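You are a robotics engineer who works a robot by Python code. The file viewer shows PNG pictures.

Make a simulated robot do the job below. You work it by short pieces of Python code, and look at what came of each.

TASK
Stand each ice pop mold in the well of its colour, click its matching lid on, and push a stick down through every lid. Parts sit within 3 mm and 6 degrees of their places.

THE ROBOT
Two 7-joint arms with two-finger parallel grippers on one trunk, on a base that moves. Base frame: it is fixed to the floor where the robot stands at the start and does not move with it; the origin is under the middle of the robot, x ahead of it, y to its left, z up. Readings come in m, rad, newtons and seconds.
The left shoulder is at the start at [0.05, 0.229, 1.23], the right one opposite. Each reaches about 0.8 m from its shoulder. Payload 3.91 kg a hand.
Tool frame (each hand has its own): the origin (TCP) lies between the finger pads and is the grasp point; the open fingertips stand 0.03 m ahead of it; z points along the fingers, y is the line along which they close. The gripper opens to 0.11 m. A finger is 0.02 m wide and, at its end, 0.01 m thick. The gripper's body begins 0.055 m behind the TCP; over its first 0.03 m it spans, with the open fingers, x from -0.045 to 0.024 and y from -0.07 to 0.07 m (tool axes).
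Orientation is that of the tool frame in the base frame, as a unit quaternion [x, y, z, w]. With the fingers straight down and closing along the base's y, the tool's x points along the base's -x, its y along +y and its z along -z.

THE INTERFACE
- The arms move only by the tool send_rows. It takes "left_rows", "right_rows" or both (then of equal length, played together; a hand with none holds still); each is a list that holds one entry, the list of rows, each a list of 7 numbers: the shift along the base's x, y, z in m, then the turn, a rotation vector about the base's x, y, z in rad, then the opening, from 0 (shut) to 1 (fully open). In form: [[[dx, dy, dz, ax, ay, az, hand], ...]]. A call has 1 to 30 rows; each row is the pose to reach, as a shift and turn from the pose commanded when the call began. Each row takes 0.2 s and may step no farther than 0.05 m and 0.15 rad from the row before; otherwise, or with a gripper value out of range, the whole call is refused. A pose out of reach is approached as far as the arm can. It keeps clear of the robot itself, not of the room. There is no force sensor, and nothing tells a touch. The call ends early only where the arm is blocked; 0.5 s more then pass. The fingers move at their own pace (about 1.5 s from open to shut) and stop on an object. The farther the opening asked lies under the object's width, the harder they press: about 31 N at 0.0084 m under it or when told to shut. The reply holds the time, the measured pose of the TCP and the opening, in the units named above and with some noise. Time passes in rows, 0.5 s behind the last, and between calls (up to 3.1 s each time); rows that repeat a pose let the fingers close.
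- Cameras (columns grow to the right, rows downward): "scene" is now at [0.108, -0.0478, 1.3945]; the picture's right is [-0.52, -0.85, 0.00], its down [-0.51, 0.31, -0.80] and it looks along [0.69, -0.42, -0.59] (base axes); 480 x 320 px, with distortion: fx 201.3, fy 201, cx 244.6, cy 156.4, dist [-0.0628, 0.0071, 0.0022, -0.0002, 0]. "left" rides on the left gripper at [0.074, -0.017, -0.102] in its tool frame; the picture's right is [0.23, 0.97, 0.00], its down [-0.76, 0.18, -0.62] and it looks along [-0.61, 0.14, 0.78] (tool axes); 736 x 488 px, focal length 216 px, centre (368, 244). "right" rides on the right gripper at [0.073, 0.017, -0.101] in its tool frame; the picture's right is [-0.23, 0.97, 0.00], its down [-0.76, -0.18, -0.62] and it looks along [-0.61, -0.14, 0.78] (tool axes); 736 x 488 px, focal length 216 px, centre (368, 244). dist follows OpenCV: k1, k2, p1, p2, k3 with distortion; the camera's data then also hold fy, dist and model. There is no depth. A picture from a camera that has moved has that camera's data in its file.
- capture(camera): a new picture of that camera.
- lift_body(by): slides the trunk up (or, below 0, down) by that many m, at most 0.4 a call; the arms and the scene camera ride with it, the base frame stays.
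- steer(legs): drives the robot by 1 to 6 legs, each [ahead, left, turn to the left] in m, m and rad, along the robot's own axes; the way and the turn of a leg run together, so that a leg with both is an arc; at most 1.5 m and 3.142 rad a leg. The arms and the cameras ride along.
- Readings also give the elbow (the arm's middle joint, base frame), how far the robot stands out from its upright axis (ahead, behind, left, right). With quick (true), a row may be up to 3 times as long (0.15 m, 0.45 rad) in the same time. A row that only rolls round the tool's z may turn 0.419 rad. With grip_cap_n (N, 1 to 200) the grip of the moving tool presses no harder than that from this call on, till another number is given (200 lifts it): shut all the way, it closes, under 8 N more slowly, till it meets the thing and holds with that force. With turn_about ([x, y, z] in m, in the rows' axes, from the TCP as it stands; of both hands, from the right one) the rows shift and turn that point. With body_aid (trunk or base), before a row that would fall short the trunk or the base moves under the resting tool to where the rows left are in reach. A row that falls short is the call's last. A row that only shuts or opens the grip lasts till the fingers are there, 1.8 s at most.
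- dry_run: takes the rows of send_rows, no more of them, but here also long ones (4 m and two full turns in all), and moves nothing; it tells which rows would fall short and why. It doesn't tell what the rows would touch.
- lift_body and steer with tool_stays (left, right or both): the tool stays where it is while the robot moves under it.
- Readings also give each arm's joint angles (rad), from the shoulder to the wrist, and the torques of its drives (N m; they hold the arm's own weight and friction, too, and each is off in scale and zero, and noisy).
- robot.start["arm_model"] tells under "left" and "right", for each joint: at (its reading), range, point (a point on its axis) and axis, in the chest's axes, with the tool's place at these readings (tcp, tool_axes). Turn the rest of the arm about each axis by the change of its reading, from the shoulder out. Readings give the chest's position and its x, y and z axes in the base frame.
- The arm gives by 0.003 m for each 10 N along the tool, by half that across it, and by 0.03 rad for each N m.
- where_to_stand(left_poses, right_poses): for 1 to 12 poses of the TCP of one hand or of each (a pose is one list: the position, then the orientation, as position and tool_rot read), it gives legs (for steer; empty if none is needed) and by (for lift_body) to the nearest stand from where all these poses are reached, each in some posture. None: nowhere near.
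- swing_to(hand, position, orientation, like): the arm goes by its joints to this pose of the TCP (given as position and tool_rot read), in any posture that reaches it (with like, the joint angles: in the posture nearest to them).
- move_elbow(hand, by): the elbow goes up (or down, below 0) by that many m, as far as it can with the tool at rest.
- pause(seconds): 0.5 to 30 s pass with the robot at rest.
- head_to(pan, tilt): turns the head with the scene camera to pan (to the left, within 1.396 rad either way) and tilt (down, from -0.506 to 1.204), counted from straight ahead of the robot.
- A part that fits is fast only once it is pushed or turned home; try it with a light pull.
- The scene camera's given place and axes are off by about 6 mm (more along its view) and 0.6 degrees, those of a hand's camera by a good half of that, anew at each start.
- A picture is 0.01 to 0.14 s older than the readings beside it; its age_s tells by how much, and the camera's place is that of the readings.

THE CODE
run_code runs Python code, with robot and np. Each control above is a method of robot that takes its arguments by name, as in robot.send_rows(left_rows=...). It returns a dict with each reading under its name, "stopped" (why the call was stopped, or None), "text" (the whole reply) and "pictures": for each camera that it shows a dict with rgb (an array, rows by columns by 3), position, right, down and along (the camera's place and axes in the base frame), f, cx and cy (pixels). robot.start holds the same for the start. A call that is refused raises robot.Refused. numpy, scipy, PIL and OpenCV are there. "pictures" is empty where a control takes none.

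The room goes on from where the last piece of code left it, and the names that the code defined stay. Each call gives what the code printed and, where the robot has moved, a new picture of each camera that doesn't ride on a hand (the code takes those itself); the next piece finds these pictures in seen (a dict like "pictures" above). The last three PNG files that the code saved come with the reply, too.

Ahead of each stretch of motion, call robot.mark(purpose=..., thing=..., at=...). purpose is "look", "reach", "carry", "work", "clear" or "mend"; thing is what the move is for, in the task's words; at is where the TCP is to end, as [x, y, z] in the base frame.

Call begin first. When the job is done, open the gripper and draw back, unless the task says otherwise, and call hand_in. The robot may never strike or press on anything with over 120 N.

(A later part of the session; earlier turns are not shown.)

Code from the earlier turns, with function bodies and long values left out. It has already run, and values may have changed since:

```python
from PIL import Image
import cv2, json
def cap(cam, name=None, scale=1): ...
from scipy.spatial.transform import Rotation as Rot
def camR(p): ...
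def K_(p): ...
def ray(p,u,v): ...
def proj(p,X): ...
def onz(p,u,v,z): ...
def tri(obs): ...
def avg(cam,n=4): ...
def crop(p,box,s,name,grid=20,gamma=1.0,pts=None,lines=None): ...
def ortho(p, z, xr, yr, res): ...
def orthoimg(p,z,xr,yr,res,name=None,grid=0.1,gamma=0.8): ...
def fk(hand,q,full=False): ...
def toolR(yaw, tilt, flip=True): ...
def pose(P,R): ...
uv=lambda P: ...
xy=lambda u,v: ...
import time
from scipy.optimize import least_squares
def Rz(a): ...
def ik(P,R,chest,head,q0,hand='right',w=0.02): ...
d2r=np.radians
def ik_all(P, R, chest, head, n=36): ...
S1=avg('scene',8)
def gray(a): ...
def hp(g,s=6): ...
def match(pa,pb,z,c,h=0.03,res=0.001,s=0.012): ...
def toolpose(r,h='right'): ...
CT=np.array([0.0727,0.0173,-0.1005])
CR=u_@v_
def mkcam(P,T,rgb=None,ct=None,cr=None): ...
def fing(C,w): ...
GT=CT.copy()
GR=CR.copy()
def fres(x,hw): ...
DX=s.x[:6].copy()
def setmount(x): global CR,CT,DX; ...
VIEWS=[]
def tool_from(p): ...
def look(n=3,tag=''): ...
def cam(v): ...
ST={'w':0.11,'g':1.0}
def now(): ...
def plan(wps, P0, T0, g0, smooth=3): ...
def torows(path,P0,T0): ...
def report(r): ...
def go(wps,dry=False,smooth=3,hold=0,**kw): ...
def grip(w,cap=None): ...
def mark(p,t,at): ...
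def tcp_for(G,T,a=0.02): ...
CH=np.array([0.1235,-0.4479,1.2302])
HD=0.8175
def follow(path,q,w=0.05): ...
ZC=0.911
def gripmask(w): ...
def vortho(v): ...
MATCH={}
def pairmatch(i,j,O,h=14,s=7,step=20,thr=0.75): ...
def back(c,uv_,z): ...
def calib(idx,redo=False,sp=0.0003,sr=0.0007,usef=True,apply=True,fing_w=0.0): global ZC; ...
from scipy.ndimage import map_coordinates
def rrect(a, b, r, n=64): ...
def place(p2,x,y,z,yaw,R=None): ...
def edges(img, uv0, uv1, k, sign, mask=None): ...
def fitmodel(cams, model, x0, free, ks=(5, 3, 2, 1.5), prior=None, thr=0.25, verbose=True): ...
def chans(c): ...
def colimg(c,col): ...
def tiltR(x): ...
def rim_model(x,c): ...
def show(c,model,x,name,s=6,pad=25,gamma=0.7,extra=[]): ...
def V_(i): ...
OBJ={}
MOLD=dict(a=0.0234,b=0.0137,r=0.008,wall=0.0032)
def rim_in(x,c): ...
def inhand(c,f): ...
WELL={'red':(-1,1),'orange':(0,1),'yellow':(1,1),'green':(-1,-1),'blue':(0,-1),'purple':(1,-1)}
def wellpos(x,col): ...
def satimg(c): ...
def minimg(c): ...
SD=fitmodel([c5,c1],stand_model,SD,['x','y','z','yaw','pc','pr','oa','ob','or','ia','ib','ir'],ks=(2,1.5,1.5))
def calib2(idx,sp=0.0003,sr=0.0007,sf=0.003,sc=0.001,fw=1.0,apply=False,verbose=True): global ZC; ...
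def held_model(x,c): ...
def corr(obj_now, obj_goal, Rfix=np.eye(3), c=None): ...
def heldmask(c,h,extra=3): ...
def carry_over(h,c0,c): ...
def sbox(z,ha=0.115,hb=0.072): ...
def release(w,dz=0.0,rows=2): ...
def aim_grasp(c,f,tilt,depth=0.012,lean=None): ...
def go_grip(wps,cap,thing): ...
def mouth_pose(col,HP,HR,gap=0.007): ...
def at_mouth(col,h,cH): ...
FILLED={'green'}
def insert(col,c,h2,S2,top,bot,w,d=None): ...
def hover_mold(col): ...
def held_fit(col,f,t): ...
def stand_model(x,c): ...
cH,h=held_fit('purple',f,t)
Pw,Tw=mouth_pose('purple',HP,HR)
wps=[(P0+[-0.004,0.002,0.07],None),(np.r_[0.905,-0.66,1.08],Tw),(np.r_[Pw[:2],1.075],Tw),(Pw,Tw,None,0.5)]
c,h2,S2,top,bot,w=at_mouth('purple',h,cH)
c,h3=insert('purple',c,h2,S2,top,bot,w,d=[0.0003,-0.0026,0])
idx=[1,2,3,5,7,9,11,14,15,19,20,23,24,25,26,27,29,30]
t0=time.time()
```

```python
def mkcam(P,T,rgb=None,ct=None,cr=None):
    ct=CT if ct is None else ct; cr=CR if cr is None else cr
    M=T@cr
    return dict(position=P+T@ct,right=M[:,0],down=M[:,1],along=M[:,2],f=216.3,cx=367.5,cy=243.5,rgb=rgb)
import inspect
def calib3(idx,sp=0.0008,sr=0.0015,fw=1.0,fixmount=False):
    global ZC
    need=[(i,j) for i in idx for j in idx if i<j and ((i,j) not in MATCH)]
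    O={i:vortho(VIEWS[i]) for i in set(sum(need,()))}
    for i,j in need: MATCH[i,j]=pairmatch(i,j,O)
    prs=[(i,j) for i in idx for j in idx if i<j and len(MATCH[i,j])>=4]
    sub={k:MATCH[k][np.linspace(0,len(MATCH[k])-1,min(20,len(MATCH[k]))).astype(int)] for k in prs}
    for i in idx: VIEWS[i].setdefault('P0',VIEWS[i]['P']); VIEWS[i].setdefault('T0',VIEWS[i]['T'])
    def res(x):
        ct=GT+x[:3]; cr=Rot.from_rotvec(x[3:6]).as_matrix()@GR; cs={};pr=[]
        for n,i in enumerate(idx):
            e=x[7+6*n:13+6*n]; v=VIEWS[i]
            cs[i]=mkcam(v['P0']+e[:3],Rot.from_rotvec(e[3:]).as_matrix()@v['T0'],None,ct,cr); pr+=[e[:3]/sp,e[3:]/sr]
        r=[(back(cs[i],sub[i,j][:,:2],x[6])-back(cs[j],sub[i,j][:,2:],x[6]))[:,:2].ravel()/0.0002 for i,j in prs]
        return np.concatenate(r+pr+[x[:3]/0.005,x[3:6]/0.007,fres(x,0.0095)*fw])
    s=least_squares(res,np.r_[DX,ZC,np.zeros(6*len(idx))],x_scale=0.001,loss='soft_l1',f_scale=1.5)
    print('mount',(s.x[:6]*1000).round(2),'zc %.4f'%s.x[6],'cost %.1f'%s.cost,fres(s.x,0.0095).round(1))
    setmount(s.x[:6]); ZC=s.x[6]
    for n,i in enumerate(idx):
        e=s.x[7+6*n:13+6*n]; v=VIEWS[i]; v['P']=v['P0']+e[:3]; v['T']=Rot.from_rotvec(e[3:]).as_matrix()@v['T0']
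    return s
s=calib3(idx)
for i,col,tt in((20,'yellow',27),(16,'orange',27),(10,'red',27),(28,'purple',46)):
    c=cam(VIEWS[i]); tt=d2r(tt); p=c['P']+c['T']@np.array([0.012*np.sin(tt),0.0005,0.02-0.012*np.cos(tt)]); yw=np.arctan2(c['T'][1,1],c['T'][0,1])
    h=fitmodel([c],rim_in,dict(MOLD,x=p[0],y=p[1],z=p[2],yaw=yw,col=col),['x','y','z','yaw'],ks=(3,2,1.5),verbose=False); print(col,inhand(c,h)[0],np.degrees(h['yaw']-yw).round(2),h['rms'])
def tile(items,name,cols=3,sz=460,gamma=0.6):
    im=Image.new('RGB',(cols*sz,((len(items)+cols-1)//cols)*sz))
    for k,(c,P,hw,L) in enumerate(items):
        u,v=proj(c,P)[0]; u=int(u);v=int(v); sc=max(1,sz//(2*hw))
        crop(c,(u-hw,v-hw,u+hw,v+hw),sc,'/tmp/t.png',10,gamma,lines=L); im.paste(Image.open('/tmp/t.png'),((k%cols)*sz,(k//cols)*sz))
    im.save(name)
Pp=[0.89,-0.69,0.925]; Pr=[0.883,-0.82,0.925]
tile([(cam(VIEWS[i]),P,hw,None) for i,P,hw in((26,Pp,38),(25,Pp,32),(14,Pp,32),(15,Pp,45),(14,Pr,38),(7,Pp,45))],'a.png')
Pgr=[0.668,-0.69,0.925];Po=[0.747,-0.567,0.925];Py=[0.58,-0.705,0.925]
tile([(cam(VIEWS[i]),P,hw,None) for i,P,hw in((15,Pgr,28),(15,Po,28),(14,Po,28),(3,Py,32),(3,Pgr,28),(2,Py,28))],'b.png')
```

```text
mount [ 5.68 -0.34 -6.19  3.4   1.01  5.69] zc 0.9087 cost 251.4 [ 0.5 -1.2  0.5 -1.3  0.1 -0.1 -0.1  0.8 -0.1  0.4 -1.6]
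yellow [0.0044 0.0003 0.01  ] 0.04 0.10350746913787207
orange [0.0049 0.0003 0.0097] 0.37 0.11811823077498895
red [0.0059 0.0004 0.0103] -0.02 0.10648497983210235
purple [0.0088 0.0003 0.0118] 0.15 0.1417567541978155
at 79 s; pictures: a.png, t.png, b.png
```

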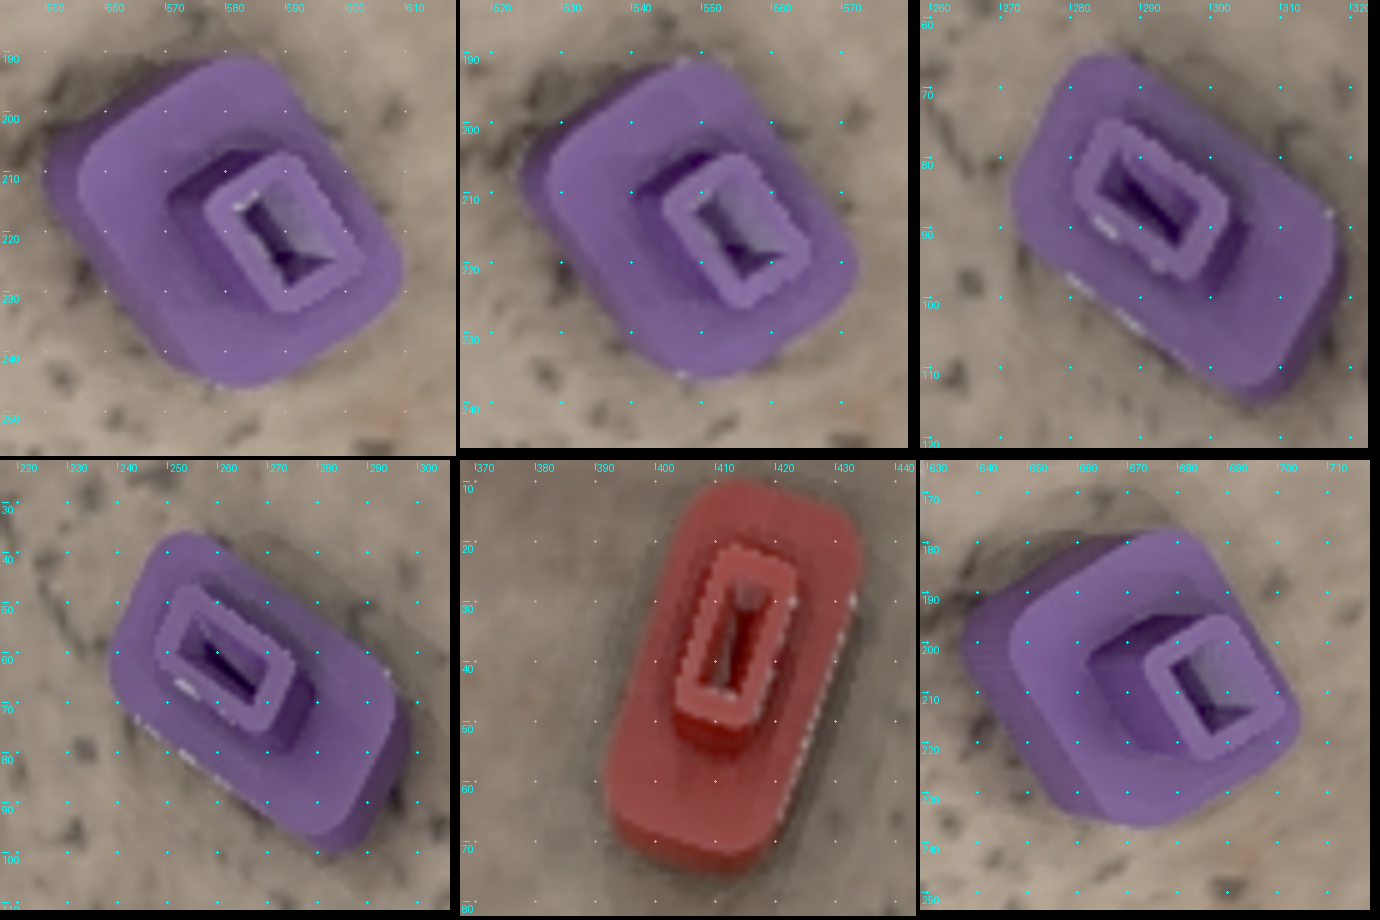

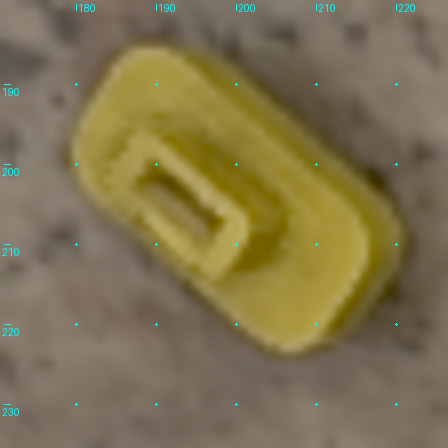

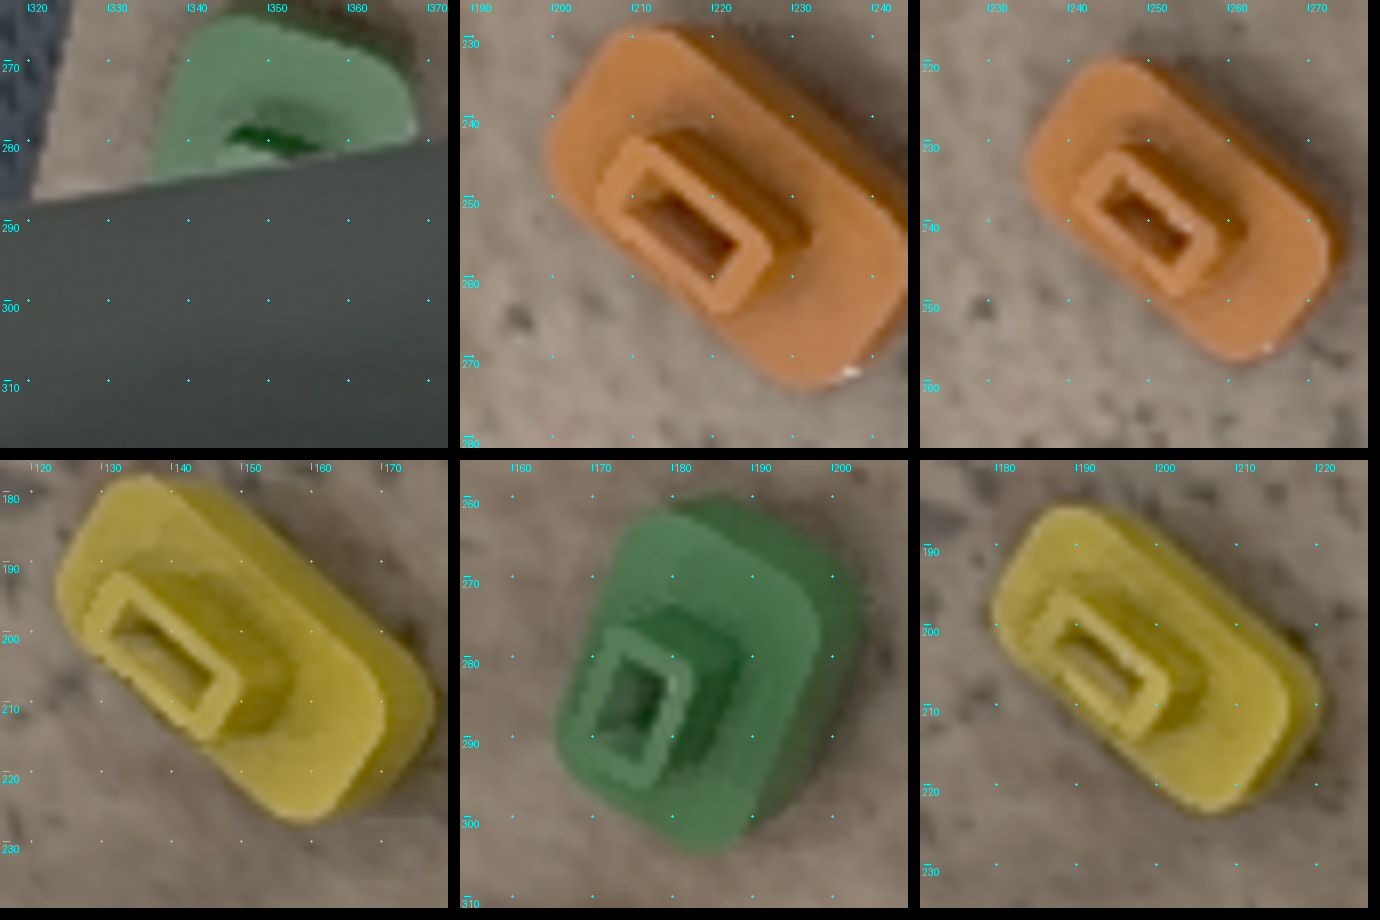

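```python
def edges(img,uv0,uv1,k,sign,mask=None):
    t=np.roll(uv0,-1,0)-np.roll(uv0,1,0); n=np.c_[t[:,1],-t[:,0]]; n/=np.linalg.norm(n,axis=1)[:,None]+1e-9
    n*=np.sign(((uv1-uv0)*n).sum(1))[:,None]
    ss=np.arange(-k-.5,k+.51,0.25); Q=uv0[:,None]+n[:,None]*ss[None,:,None]
    I=map_coordinates(img,[Q[...,1],Q[...,0]],order=3,mode='nearest',prefilter=False)
    g=(I[:,4:]-I[:,:-4]); g=g*sign if sign else abs(g)
    sg=ss[2:-2]; j=g.argmax(1); N=np.arange(len(j)); jj=np.clip(j,1,g.shape[1]-2)
    den=g[N,jj-1]-2*g[N,jj]+g[N,jj+1]; d=np.where(den<0,.5*(g[N,jj-1]-g[N,jj+1])/np.minimum(den,-1e-9),0)
    off=sg[jj]+np.clip(d,-1,1)*.25; st=g[N,j]*((j>0)&(j<g.shape[1]-1))
    E=uv0+n*off[:,None]
    inb=(E[:,0]>2)&(E[:,0]<733)&(E[:,1]>2)&(E[:,1]<485); st=st*inb
    if mask is not None: st=st*mask[np.clip(E[:,1].round().astype(int),0,487),np.clip(E[:,0].round().astype(int),0,735)]
    return E,n,st
def chrom(c,col):
    key='h_'+col
    if key not in c:
        f=c['rgb'].astype(np.float32); f=f/(f.sum(2,keepdims=True)/3+15); r,g,b=f[...,0],f[...,1],f[...,2]
        c[key]={'green':g-.5*(r+b),'red':r-.5*(g+b),'blue':b-r,'yellow':.5*(r+g)-b,'orange':r-b,'purple':.5*(r+b)-g}[col]
    return c[key]
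LID=dict(la=0.025,lb=0.015,lr=0.008,th=0.007,bh=0.010,ba=0.0115,bb=0.007,br=0.002,ma=0.0085,mb=0.004)
def lid_model(x,c):
    # x,y,z: centre of the plate's top face
    chans(c); R=tiltR(x); O=np.array([x['x'],x['y'],x['z']]); out=[]
    def ring(a,b,r,dz,n=64):
        p,nn=rrect(a,b,r,n); o=O+R@[0,0,dz]; P=place(p,*o,x['yaw'],R); Po=place(p+nn*.001,*o,x['yaw'],R)
        v=c['position']-P; return P,Po,(v*(Po-P)).sum(1)/0.001/np.linalg.norm(v,axis=1)
    ci=colimg(c,x['col'])
    P,Po,fa=ring(x['la'],x['lb'],x['lr'],0); out.append((P,Po,ci,-1,fa<0.02)); 
    P2,Po2,fa2=ring(x['la'],x['lb'],x['lr'],-x['th']); out.append((P2,Po2,ci,-1,fa2>0.3))
    out.append((P,Po,c['lum'],-1,fa>0.3))
    P,Po,fa=ring(x['ba'],x['bb'],x['br'],x['bh'],40); out.append((P,Po,c['lum'],-1,None))
    P,Po,fa=ring(x['ma'],x['mb'],0.0006,x['bh'],40); vis=np.ones(len(P),bool); out.append((P,Po,c['lum'],1,None))
    return out
cs=[V_(i) for i in(26,25,14,15,7,5)]
P,_=tri([(cs[0],590,220),(cs[2],291.5,86),(cs[3],261.5,61.5),(cs[4],688,209)]); print(P,_)
x0=dict(LID,x=P[0],y=P[1],z=P[2]-0.010,yaw=d2r(35),col='purple')
L=fitmodel(cs,lid_model,x0,['x','y','z','yaw','bh'],ks=(4,3,2))
L=fitmodel(cs,lid_model,L,['x','y','z','yaw']+list(LID),ks=(2,2,1.5,1.5))
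LP=L
tile([(c,[L['x'],L['y'],L['z']],hw,[proj(c,m[0]) for m in lid_model(L,c)]) for c,hw in zip(cs,(38,32,32,45,45,38))],'a.png')
```

```text
[ 0.8909 -0.693   0.9305] [array([0.1, 0.5]), array([-0. , -0.3]), array([-0. , -0.3]), array([-0.7, -0.1])]
{'bh': 0.01, 'x': 0.8908, 'y': -0.6929, 'z': 0.9206, 'yaw': 36.72, 'rms': 0.5665, 'n': 704.0}
{'la': 0.026, 'lb': 0.0161, 'lr': 0.0096, 'th': 0.0076, 'bh': 0.008, 'ba': 0.0121, 'bb': 0.0071, 'br': 0.0036, 'ma': 0.0077, 'mb': 0.0035, 'x': 0.8909, 'y': -0.6928, 'z': 0.9225, 'yaw': 36.98, 'rms': 0.1902, 'n': 820.0}
at 79 s; pictures: t.png, a.png
```

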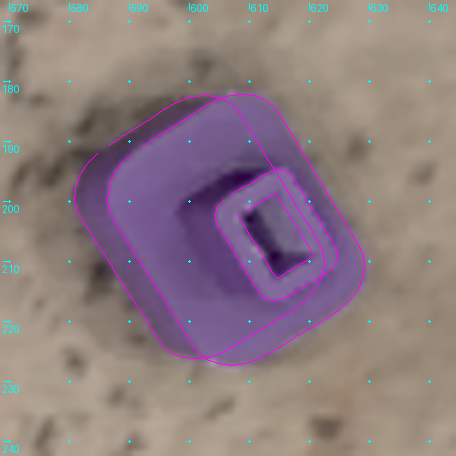

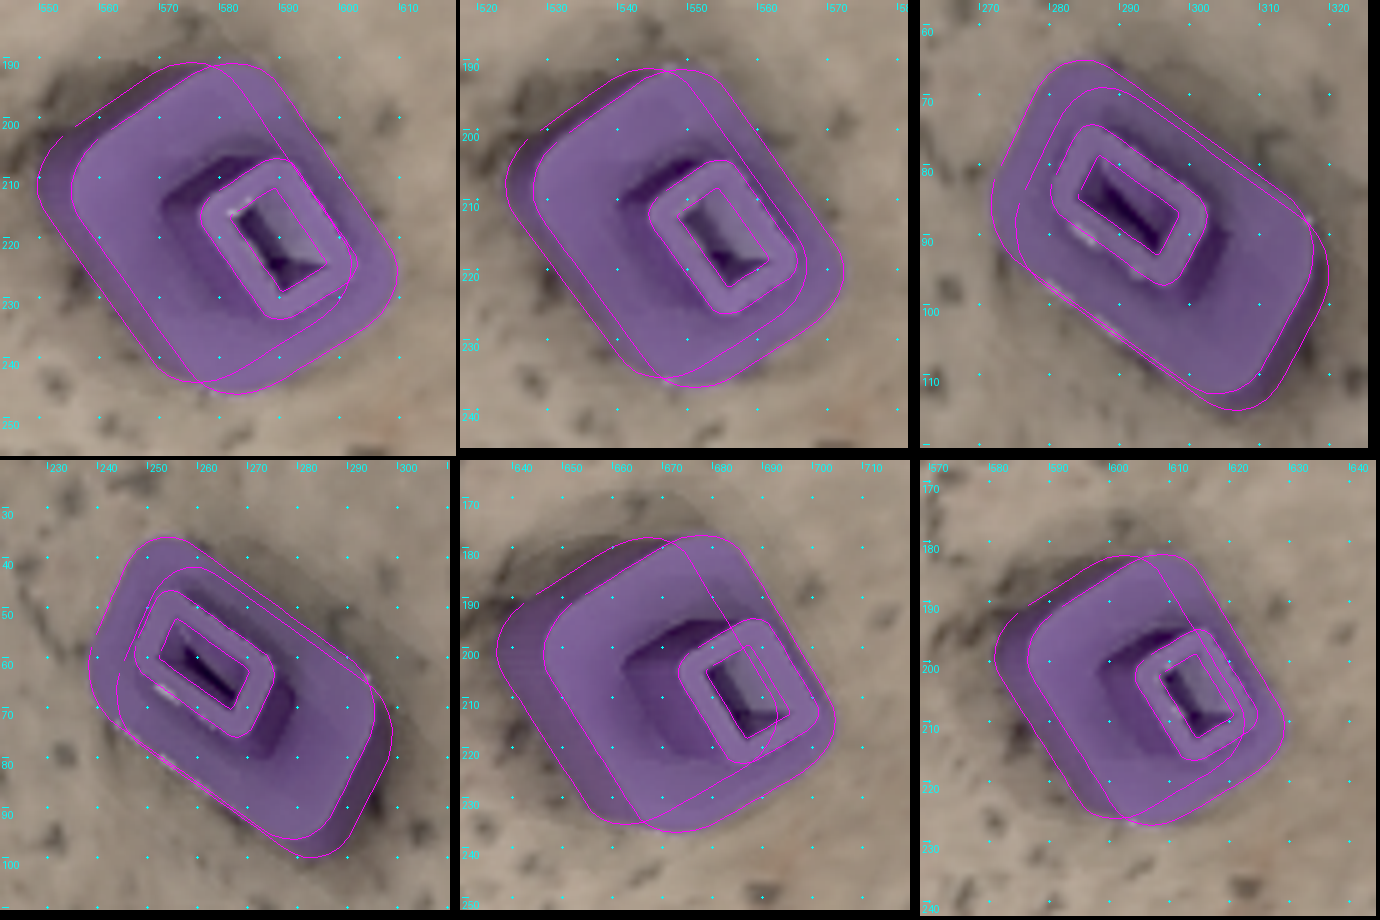

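```python
LID={k:LP[k] for k in LID}; ZL=LP['z']; LIDS={'purple':LP}
for col,P,yw,vs in(('red',(0.885,-0.82),-35,(14,1)),('green',(0.668,-0.69),-30,(3,2,1)),('orange',(0.747,-0.567),27,(14,15,1)),('yellow',(0.58,-0.705),50,(2,3)),('blue',(0.667,-0.533),80,(1,2))):
    cs=[V_(i) for i in vs]
    L=fitmodel(cs,lid_model,dict(LID,x=P[0],y=P[1],z=ZL,yaw=d2r(yw),col=col),['x','y','yaw'],ks=(6,4,3,2),verbose=False)
    print(col,end=' '); LIDS[col]=fitmodel(cs,lid_model,L,['x','y','z','yaw'],ks=(1.5,1.5))
tile([(V_(i),[LIDS[k]['x'],LIDS[k]['y'],ZL],hw,[proj(V_(i),m[0]) for m in lid_model(LIDS[k],V_(i))]) for k,i,hw in(('red',14,38),('green',3,28),('orange',15,32),('yellow',3,32),('blue',1,23))],'a.png')
AL=0.0264
def lid_pose(L,lean_hint,t):
    ln=L['yaw']+np.pi/2
    if np.cos(ln-d2r(lean_hint))<0: ln+=np.pi
    T=toolR(ln,t); return tcp_for([L['x'],L['y'],L['z']-0.004],T,AL),T
for col,lh,tt in(('yellow',140,25),('yellow',-40,23),('orange',-63,25),('orange',117,25),('green',60,25),('blue',-10,22),('purple',-53,25),('purple',127,25),('red',55,22)):
    P,T=lid_pose(LIDS[col],lh,d2r(tt)); W=P-0.19*T[:,2]; Sh=CH+Rz(HD)@[0.05,-0.229,0]
    print(col,lh,P,'wrist',W,'v %.3f'%uv(W)[1],'d %.3f / hover %.3f'%(np.linalg.norm(W-Sh),np.linalg.norm(W+[0,0,0.05]-Sh)))
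```

```text
red {'x': 0.8856, 'y': -0.8277, 'z': 0.9222, 'yaw': -37.24, 'rms': 0.2294, 'n': 267.0}
green {'x': 0.6681, 'y': -0.6943, 'z': 0.9224, 'yaw': -34.79, 'rms': 0.1797, 'n': 434.0}
orange {'x': 0.7481, 'y': -0.5711, 'z': 0.9223, 'yaw': 30.45, 'rms': 0.2155, 'n': 394.0}
yellow {'x': 0.5746, 'y': -0.7084, 'z': 0.9222, 'yaw': 41.75, 'rms': 0.2709, 'n': 311.0}
blue {'x': 0.6638, 'y': -0.5355, 'z': 0.9222, 'yaw': 76.3, 'rms': 0.1453, 'n': 161.0}
yellow 140 [ 0.582  -0.7167  0.9422] wrist [ 0.6355 -0.7766  1.1144] v -0.654 d 0.392 / hover 0.380
yellow -40 [ 0.5677 -0.7007  0.9425] wrist [ 0.5183 -0.6453  1.1174] v -0.545 d 0.237 / hover 0.218
orange -63 [ 0.7424 -0.5615  0.9422] wrist [ 0.7017 -0.4922  1.1144] v -0.363 d 0.402 / hover 0.390
orange 117 [ 0.7537 -0.5807  0.9422] wrist [ 0.7944 -0.6499  1.1144] v -0.502 d 0.491 / hover 0.481
green 60 [ 0.6617 -0.7034  0.9423] wrist [ 0.6159 -0.7694  1.1145] v -0.651 d 0.372 / hover 0.360
blue -10 [ 0.6542 -0.5332  0.9427] wrist [ 0.5851 -0.5163  1.1188] v -0.407 d 0.288 / hover 0.272
purple -53 [ 0.8842 -0.6839  0.9424] wrist [ 0.8359 -0.6198  1.1146] v -0.465 d 0.527 / hover 0.518
purple 127 [ 0.8976 -0.7017  0.9424] wrist [ 0.9459 -0.7659  1.1146] v -0.590 d 0.662 / hover 0.655
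red 55 [ 0.8796 -0.8356  0.9427] wrist [ 0.8366 -0.8922  1.1189] v -0.733 d 0.616 / hover 0.609
at 79 s; pictures: t.png, a.png
```

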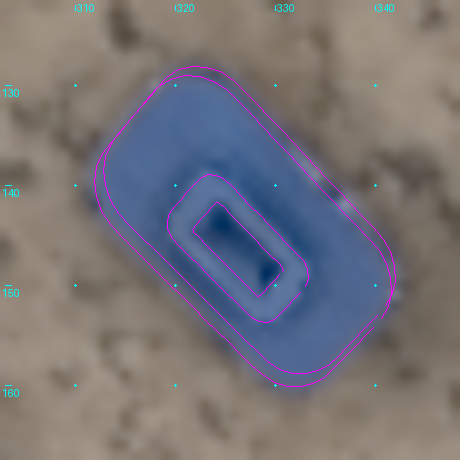

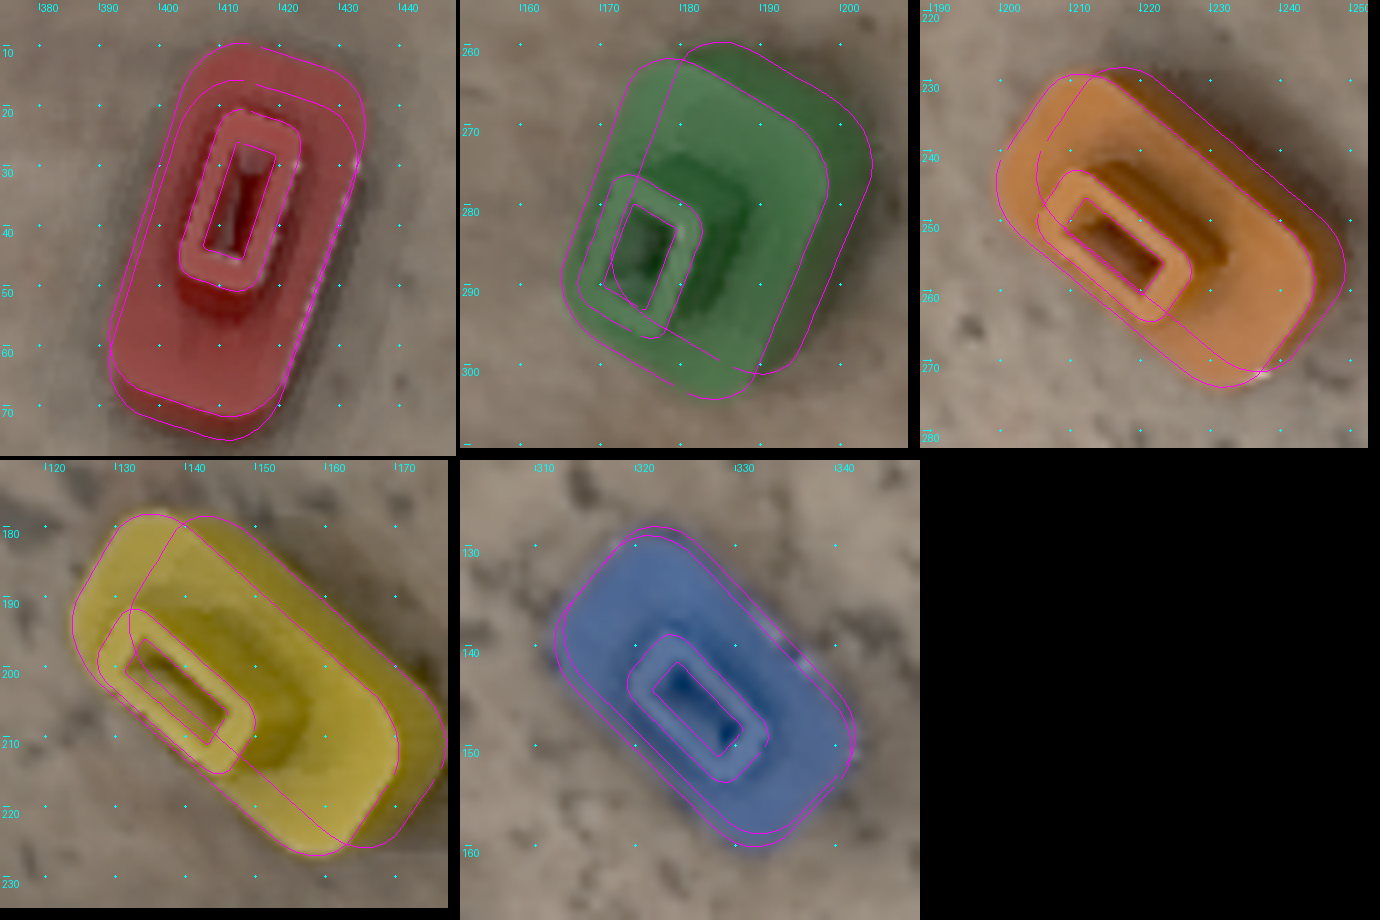

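```python
Ct=mkcam(np.zeros(3),np.eye(3),VIEWS[14]['rgb'])
def onx(c,u,v,x):
    o,d=ray(c,u,v); return o+d*(x-o[0])/d[0]
for nm,(u,v) in dict(rail_R_front=(523,257),rail_R_back=(565,303),rail_L_front=(224,302),rail_L_back=(196,350),teal_R=(560,315),teal_L=(203,356),teal_Rb=(660,430),teal_Lb=(141,455)).items(): print(nm,onx(Ct,u,v,0.024))
crop(Ct,(120,230,680,488),2,'a.png',20,0.6)
def body_lines(P,T,c):
    L=[]
    for z in(-0.055,-0.085):
        L.append(proj(c,P+np.array([[-.045,-.07,z],[.024,-.07,z],[.024,.07,z],[-.045,.07,z],[-.045,-.07,z]])@T.T))
    return L
v=VIEWS[1]; crop(S1,(190,40,290,150),9,'b.png',10,0.6,lines=body_lines(v['P'],v['T'],S1)+[proj(S1,v['P']+np.array([[.01,s*.055,-.03],[.01,s*.055,.03],[-.01,s*.055,.03],[-.01,s*.055,-.03]])@v['T'].T) for s in(1,-1)])
```

```text
rail_R_front [ 0.024   0.0527 -0.0574]
rail_R_back [ 0.024   0.0535 -0.0743]
rail_L_front [ 0.024  -0.0525 -0.0564]
rail_L_back [ 0.024  -0.0518 -0.0746]
teal_R [ 0.024   0.0506 -0.0772]
teal_L [ 0.024  -0.0476 -0.0769]
teal_Rb [ 0.024   0.0519 -0.0982]
teal_Lb [ 0.024  -0.0489 -0.0985]
at 79 s; pictures: a.png, b.png
```

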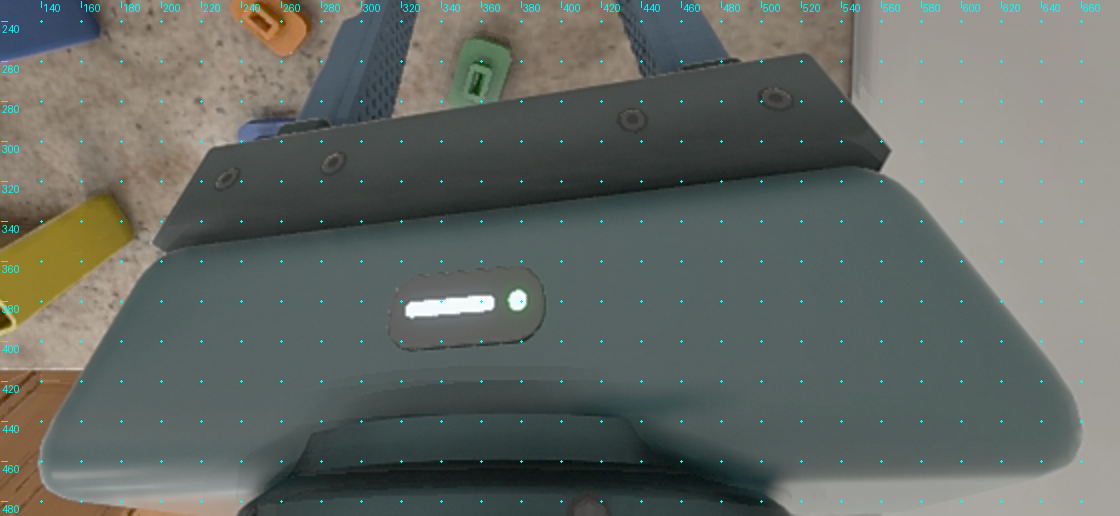

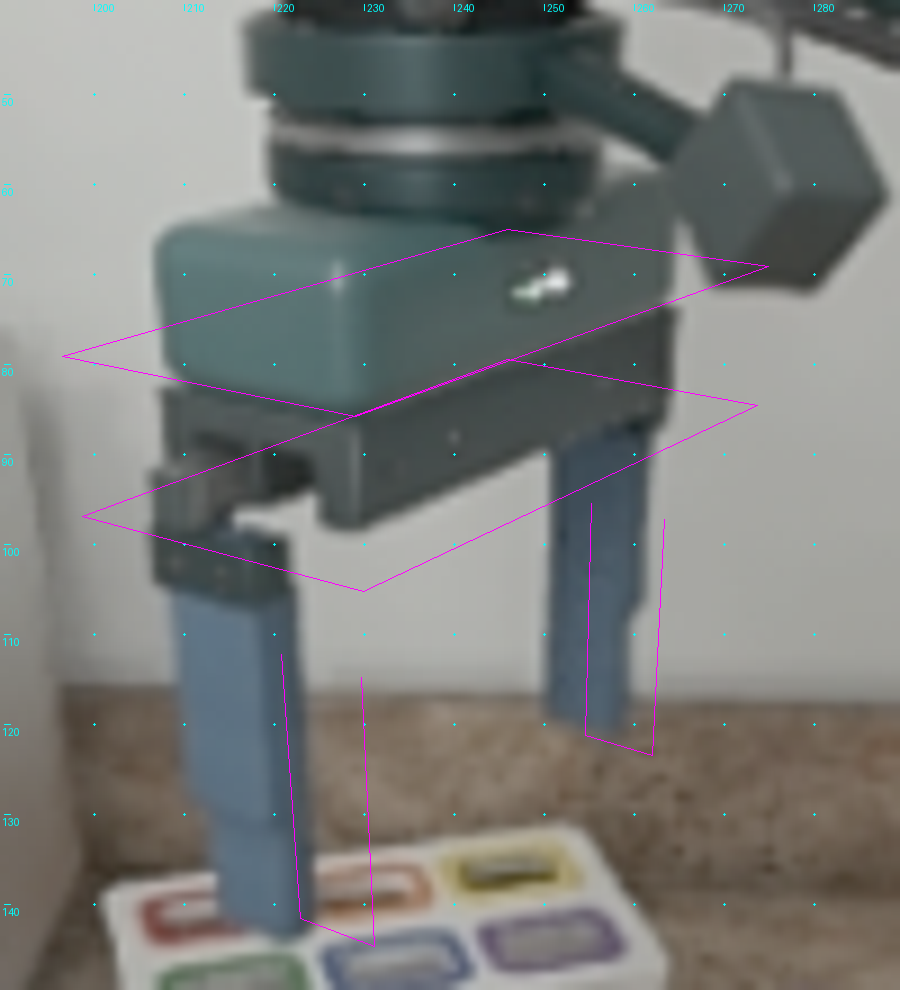

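```python
mark('clear','purple mold',ST['cP']+[0,0,0.05])
release(0.056,0.001); FILLED.add('purple'); OBJ['purple']=h3
cR=look(4,'purple released'); iR=len(VIEWS)-1
t=d2r(22); Pg,Tg=lid_pose(LIDS['purple'],-53,t); P0=ST['cP']
wps=[(P0+[0,0,0.058],None,0.056,0.8),(np.r_[0.89,-0.675,1.06],toolR(d2r(-35),d2r(28)),0.066),(Pg+[0,0,0.075],Tg,0.07),(Pg+[0,0,0.035],Tg,0.07)]
path=go(wps,dry=True); q=follow(path[::2]+[path[-1],(Pg,Tg,0)],ST['q'])
```

```text
t 79.5 stopped None P [ 0.9076 -0.5716  1.0098] w 0.0555 q [-0.23  1.83 -0.34  1.59 -2.27  0.5   1.36] elbow [ 0.5693 -0.7483  1.2982] v -0.638 chest [0.1239, -0.4477, 1.2299] tau [7.21, 12.7, 3.9, -1.38, -0.19, -0.31, -0.15]
  err to cmd mm [-0.8  0.2  0.1] deg [ 0.03 -0.1  -0.12]
   ["right joints allow a turn about the tool's z of: [1.745, -5.411]"]
13 rows: every row is in reach
[ 0.908 -0.572  1.02 ] [-0.22  1.86 -0.36  1.59 -2.23  0.49  1.36] 0.0000 [ 0.57 -0.75  1.31] v -0.64
[ 0.907 -0.58   1.063] [-0.14  1.99 -0.43  1.61 -2.01  0.5   1.29] 0.0000 [ 0.56 -0.74  1.35] v -0.63
[ 0.901 -0.612  1.065] [-0.13  2.02 -0.43  1.58 -1.82  0.65  1.3 ] 0.0000 [ 0.56 -0.74  1.35] v -0.63
[ 0.895 -0.647  1.062] [-0.16  2.01 -0.41  1.49 -1.66  0.82  1.33] 0.0000 [ 0.56 -0.74  1.35] v -0.63
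[ 0.889 -0.675  1.052] [-0.24  1.98 -0.33  1.37 -1.53  0.97  1.39] 0.0001 [ 0.57 -0.73  1.34] v -0.62
[ 0.886 -0.684  1.013] [-0.47  1.94 -0.18  1.25 -1.43  1.02  1.51] 0.0001 [ 0.58 -0.72  1.32] v -0.61
[ 0.885 -0.685  0.978] [-0.66  1.92 -0.08  1.2  -1.4   0.96  1.55] 0.0001 [ 0.59 -0.71  1.3 ] v -0.59
[ 0.885 -0.685  0.978] [-0.66  1.92 -0.08  1.2  -1.4   0.96  1.55] 0.0000 [ 0.59 -0.71  1.3 ] v -0.59
[ 0.885 -0.685  0.943] [-0.86  1.93  0.01  1.16 -1.37  0.88  1.57] 0.0001 [ 0.6  -0.7   1.29] v -0.58
at 80 s; pictures: scene
```

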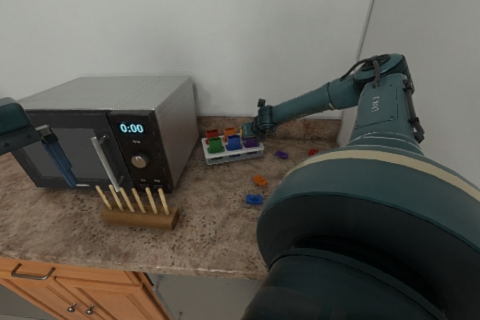

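```python
mark('reach','purple lid',Pg)
go(wps)
def hover_lid(col):
    c=look(4,col+' lid hover'); c['mask']=gripmask(ST['w'])
    L=fitmodel([c],lid_model,dict(LIDS[col],**LID,z=ZL),['x','y','yaw'],ks=(5,3,2,1.5))
    L=fitmodel([c],lid_model,L,['x','y','z','yaw'],ks=(1.5,1.5))
    show(c,lid_model,L,'a.png',6,70,0.7); c.pop('mask'); return c,L
c,L=hover_lid('purple')
def aim_lid(c,L,t):
    cur=np.degrees(np.arctan2(c['T'][1,0],c['T'][0,0])); P,T=lid_pose(L,cur,t); P=P-0.0003*T[:,1]
    return ST['cP']+(P-c['P']),T@c['T'].T@ST['cT']
Pc,Tc=aim_lid(c,L,t); print(Pc-ST['cP'],Pc-Pg)
```

```text
t 82.6 stopped None P [ 0.8855 -0.6845  0.9765] w 0.0698 q [-0.68  1.94 -0.08  1.19 -1.37  0.95  1.55] elbow [ 0.5932 -0.7055  1.3024] v -0.592 chest [0.1243, -0.4487, 1.2298] tau [8.62, 10.37, 2.03, -2.55, -0.26, -0.15, -0.15]
  err to cmd mm [ 0.5  0.5 -1.5] deg [ 0.12  0.04 -0.23]
   ["right joints allow a turn about the tool's z of: [2.269, -4.538]"]
{'x': 0.8906, 'y': -0.6932, 'yaw': 36.99, 'rms': 0.1902, 'n': 118.0}
{'x': 0.8906, 'y': -0.6932, 'z': 0.9228, 'yaw': 36.99, 'rms': 0.1848, 'n': 119.0}
[-0.0006 -0.0007 -0.0331] [-0.0006 -0.0007  0.0019]
at 83 s; pictures: scene, a.png
```

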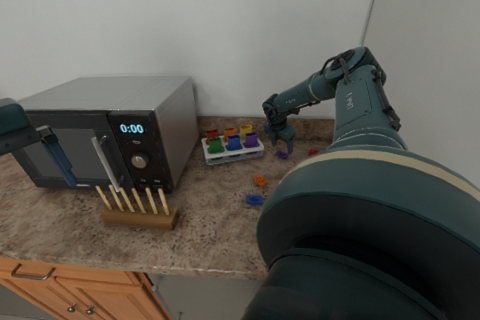

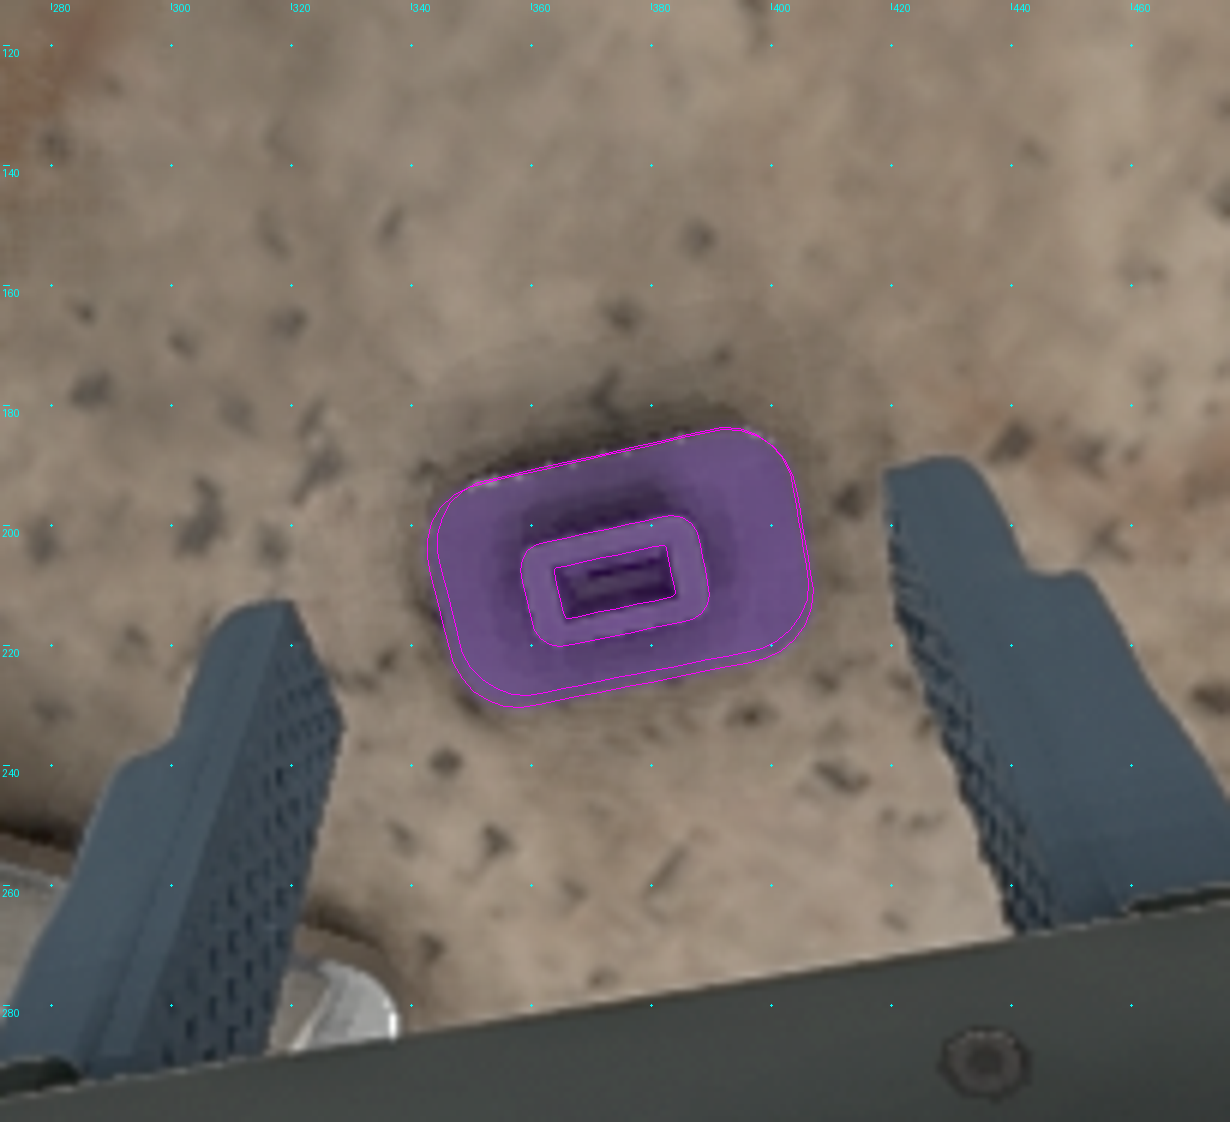

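```python
go_grip([(Pc+[0,0,0.015],Tc,0.066,0.5),(Pc,Tc,0.064,0.35)],200,'purple lid')
def held_lid(col,L,t):
    c=look(4,col+' lid held')
    p=c['P']+c['T']@np.array([0.004*np.sin(t),0.0003,AL-0.004*np.cos(t)])
    h=fitmodel([c],lid_model,dict(L,x=p[0],y=p[1],z=p[2]),['x','y','yaw'],ks=(4,3,2,1.5))
    h=fitmodel([c],lid_model,h,['x','y','z','yaw'],ks=(1.5,1.5))
    print('in hand',inhand(c,h)[0],'nominal',c['T'].T@(p-c['P'])); show(c,lid_model,h,'a.png',8,35,0.6); return c,h
cH,h=held_lid('purple',L,t)
# molds relative to the stand
def hull_mask(m,pts,extra=2):
    mm=np.zeros_like(m); cv2.fillConvexPoly(mm,cv2.convexHull(np.clip(pts,-3000,3000).astype(np.int32)),1); mm=cv2.dilate(mm,np.ones((2*extra+1,)*2,np.uint8)); return m*(1-mm)
LIDDED=set(); STICKS=set()
def mold_hull(c,S,col):
    w=wellpos(S,col); p,n=rrect(0.0245,0.0145,0.008,40); yw=S['yaw']+np.pi/2
    A=[proj(c,place(p,w[0],w[1],w[2]+dz,yw)) for dz in(0.0,0.049)]
    if col in LIDDED:
        p,n=rrect(0.0265,0.0165,0.009,40); A+=[proj(c,place(p,w[0],w[1],w[2]+dz,yw)) for dz in(0.048,0.057)]
    return np.concatenate(A)
def stand_fit(c,w,extra=None,filled=None,verbose=True):
    S=dict(SD,inner=0)
    for ks,free in(((4,3,2),['x','y']),((2,1.5,1.5),['x','y','z','yaw'])):
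        m=gripmask(w)
        for col in (FILLED if filled is None else filled): m=hull_mask(m,mold_hull(c,S,col))
        for e in extra or []: m=hull_mask(m,e,3)
        c['mask']=m; S=fitmodel([c],stand_model,S,free,ks=ks,prior={'z':(SD['z'],0.002)},verbose=verbose and len(free)>2)
    c.pop('mask'); return S
def rel(S,col,f):
    d=Rz(-S['yaw'])@(np.array([f['x'],f['y'],f['z']])-wellpos(S,col)); return np.r_[d*1000,np.degrees((f['yaw']-S['yaw'])%np.pi-np.pi/2)]
REL={}
for i,cols,fl in((25,('red','orange','yellow'),None),(26,('red','orange','green'),None),(29,('red','orange','yellow','green'),None),(30,('orange','yellow','blue'),None),(iR,('orange','yellow','blue','purple'),None)):
    c=cam(VIEWS[i]); S=stand_fit(c,VIEWS[i]['w'])
    for col in cols:
        w=wellpos(S,col); f=fitmodel([c],rim_in,dict(MOLD,x=w[0],y=w[1],z=w[2]+0.0485,yaw=S['yaw']+np.pi/2,col=col),['x','y','yaw'],ks=(3,2,1.5),verbose=False)
        print(i,col,rel(S,col,f).round(2),round(f['rms'],2)); REL.setdefault(col,[]).append(rel(S,col,f))
```

```text
t 84.7 stopped None P [ 0.8858 -0.686   0.9438] w 0.0508 q [-0.84  1.94 -0.    1.16 -1.36  0.88  1.55] elbow [ 0.6036 -0.6982  1.2904] v -0.583 chest [0.1244, -0.4486, 1.2297] tau [8.38, 8.9, 1.97, -2.75, -0.19, -0.11, -0.1]
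  err to cmd mm [ 1.4 -0.3 -1. ] deg [0.12 0.14 0.15]
   ["right joints allow a turn about the tool's z of: [2.094, -4.538]"]
{'x': 0.8915, 'y': -0.6939, 'yaw': 37.65, 'rms': 0.4277, 'n': 118.0}
{'x': 0.8915, 'y': -0.6934, 'z': 0.9212, 'yaw': 37.27, 'rms': 0.3421, 'n': 123.0}
in hand [ 0.0003 -0.0001  0.0245] nominal [0.0015 0.0003 0.0227]
{'x': 0.9455, 'y': -0.493, 'z': 0.9603, 'yaw': 8.21, 'rms': 0.1799, 'n': 201.0}
25 red [ 0.01  0.23 48.5   0.13] 0.2
25 orange [-0.28 -0.22 48.5   0.46] 0.27
25 yellow [ 0.15  1.57 48.5   0.01] 0.36
{'x': 0.9454, 'y': -0.493, 'z': 0.9598, 'yaw': 8.22, 'rms': 0.2091, 'n': 168.0}
26 red [-0.15  0.   48.5   0.15] 0.32
26 orange [-0.46 -0.23 48.5   0.39] 0.49
26 green [ 0.16 -0.61 48.5   0.33] 0.2
{'x': 0.9455, 'y': -0.4936, 'z': 0.9599, 'yaw': 8.18, 'rms': 0.1252, 'n': 99.0}
29 red [-0.8  -0.66 48.5   0.07] 0.15
29 orange [-1.09 -0.92 48.5   0.46] 0.13
29 yellow [-0.65  1.03 48.5  -0.03] 0.17
29 green [-0.46 -1.2  48.5   0.45] 0.13
{'x': 0.9453, 'y': -0.4936, 'z': 0.9598, 'yaw': 8.18, 'rms': 0.1633, 'n': 140.0}
30 orange [-1.4  -1.26 48.5   0.35] 0.1
30 yellow [-0.92  0.9  48.5   0.19] 0.14
30 blue [-1.33 -1.37 48.5  -0.05] 0.09
{'x': 0.945, 'y': -0.4944, 'z': 0.9601, 'yaw': 8.14, 'rms': 0.1707, 'n': 144.0}
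31 orange [-1.42 -1.37 48.5   0.33] 0.1
31 yellow [-0.97  0.84 48.5  -0.  ] 0.12
31 blue [-1.32 -1.5  48.5  -0.13] 0.14
31 purple [-0.16  0.01 48.5  -0.05] 0.14
at 85 s; pictures: scene, a.png
```

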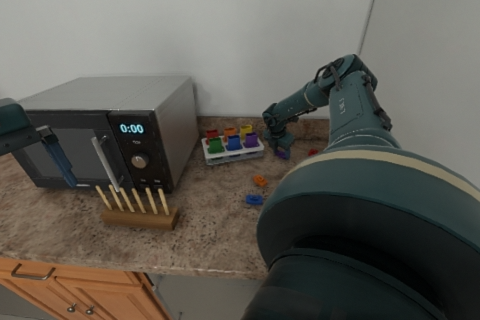

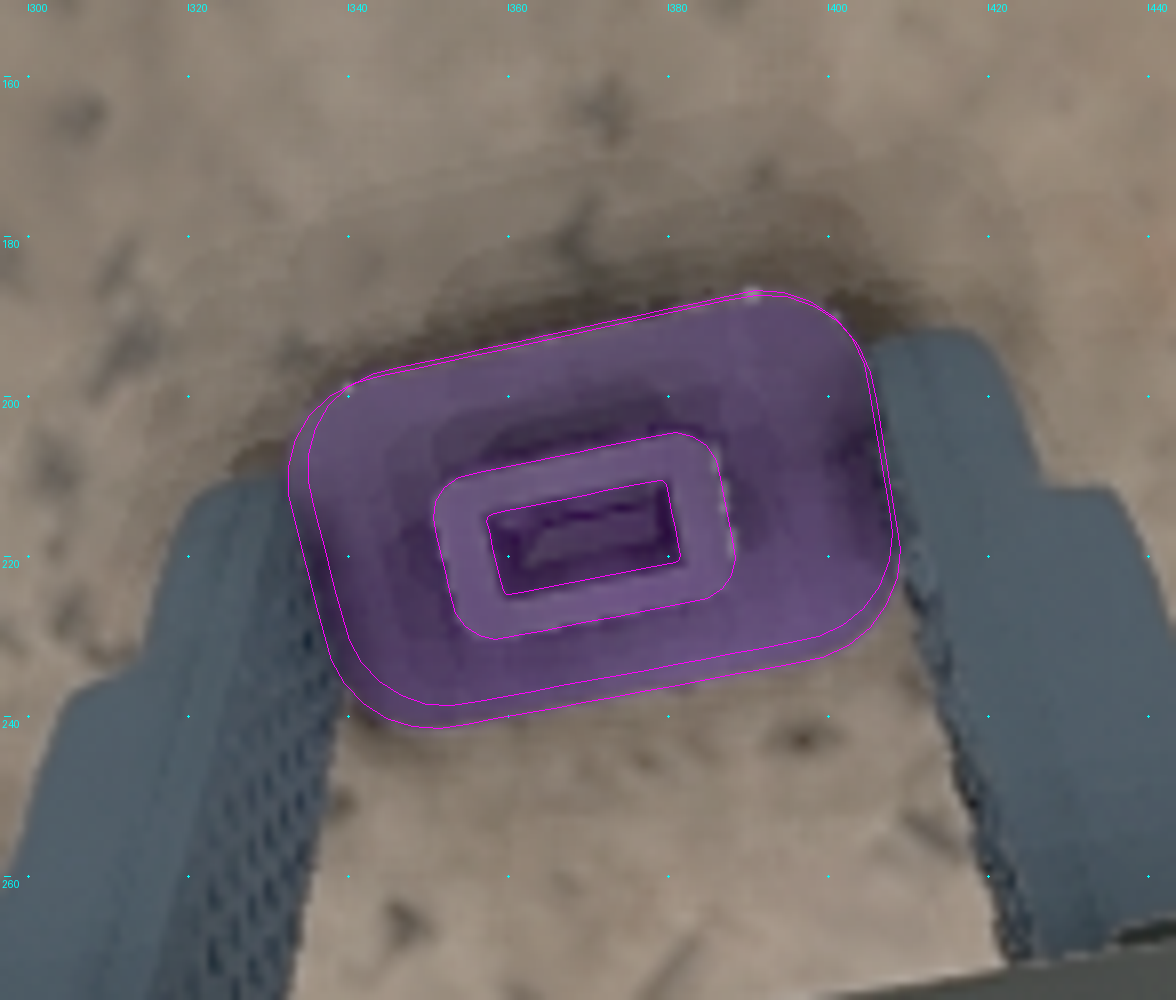

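```python
data=[]
for i,cols in((25,('red','orange','yellow')),(26,('red','orange','green')),(29,('red','orange','yellow','green')),(30,('orange','yellow','blue')),(iR,('orange','yellow','blue','purple')),(27,('red','orange','yellow','green','blue'))):
    c=cam(VIEWS[i]); S=stand_fit(c,VIEWS[i]['w'],verbose=False,filled=(FILLED-{'purple'}) if i<29 else None)
    for col in cols:
        w=wellpos(S,col); f=fitmodel([c],rim_in,dict(MOLD,x=w[0],y=w[1],z=w[2]+0.0485,yaw=S['yaw']+np.pi/2,col=col),['x','y','yaw'],ks=(3,2,1.5),verbose=False)
        d=Rz(-S['yaw'])@(np.array([f['x'],f['y'],f['z']])-c['position']); data.append((col,rel(S,col,f),d[:2]/d[2]))
cols=list(WELL); A=[];b=[]
for col,r_,sl in data:
    for k in(0,1):
        row=np.zeros(13); row[2*cols.index(col)+k]=1; row[12]=-sl[k]; A.append(row); b.append(r_[k])
sol=np.linalg.lstsq(np.array(A),np.array(b),rcond=None)[0]; print(sol.round(2),(np.array(A)@sol-b).std())
HM=0.0485+sol[12]/1000; MREL={col:np.r_[sol[2*i:2*i+2]/1000,HM,d2r(np.mean([r_[3] for cc,r_,_ in data if cc==col]))] for i,col in enumerate(cols)}
print(HM,MREL)
def moldtop(S,col): m=MREL[col]; return wellpos(S,col)+Rz(S['yaw'])@m[:3],S['yaw']+np.pi/2+m[3]
def lid_clear(x,c):
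    out=lid_model(x,c); p,n=rrect(x['la'],x['lb'],x['lr']); ok=abs(n[:,1])>0.8
    return [out[0][:4]+(out[0][4]&ok,),out[1][:4]+(out[1][4]&ok,)]+out[3:]
h=fitmodel([cH],lid_clear,h,['x','y','z','yaw'],ks=(1.5,1.5)); print(inhand(cH,h)[0])
g=fitmodel([cH],lid_clear,dict(h,rx=0,ry=0),['x','y','z','yaw','rx','ry'],ks=(1.5,1.5))
```

```text
[ 0.51  1.26  0.19  0.01  0.63  1.09 -0.04  0.66 -0.79 -0.11  0.43  0.27 -2.05] 0.06502509199372035
0.04644972609108874 {'red': array([0.0005, 0.0013, 0.0464, 0.0044]), 'orange': array([0.0002, 0.    , 0.0464, 0.0075]), 'yellow': array([0.0006, 0.0011, 0.0464, 0.0026]), 'green': array([-0.    ,  0.0007,  0.0464,  0.0095]), 'blue': array([-0.0008, -0.0001,  0.0464, -0.0005]), 'purple': array([ 0.0004,  0.0003,  0.0464, -0.0009])}
{'x': 0.8915, 'y': -0.6936, 'z': 0.9222, 'yaw': 37.4, 'rms': 0.2979, 'n': 96.0}
[0.0008 0.     0.0236]
{'x': 0.8917, 'y': -0.6939, 'z': 0.9233, 'yaw': 37.14, 'rms': 0.2561, 'n': 94.0, 'rx': -0.72, 'ry': -1.28}
at 85 s; pictures: none, as the robot has not moved
```

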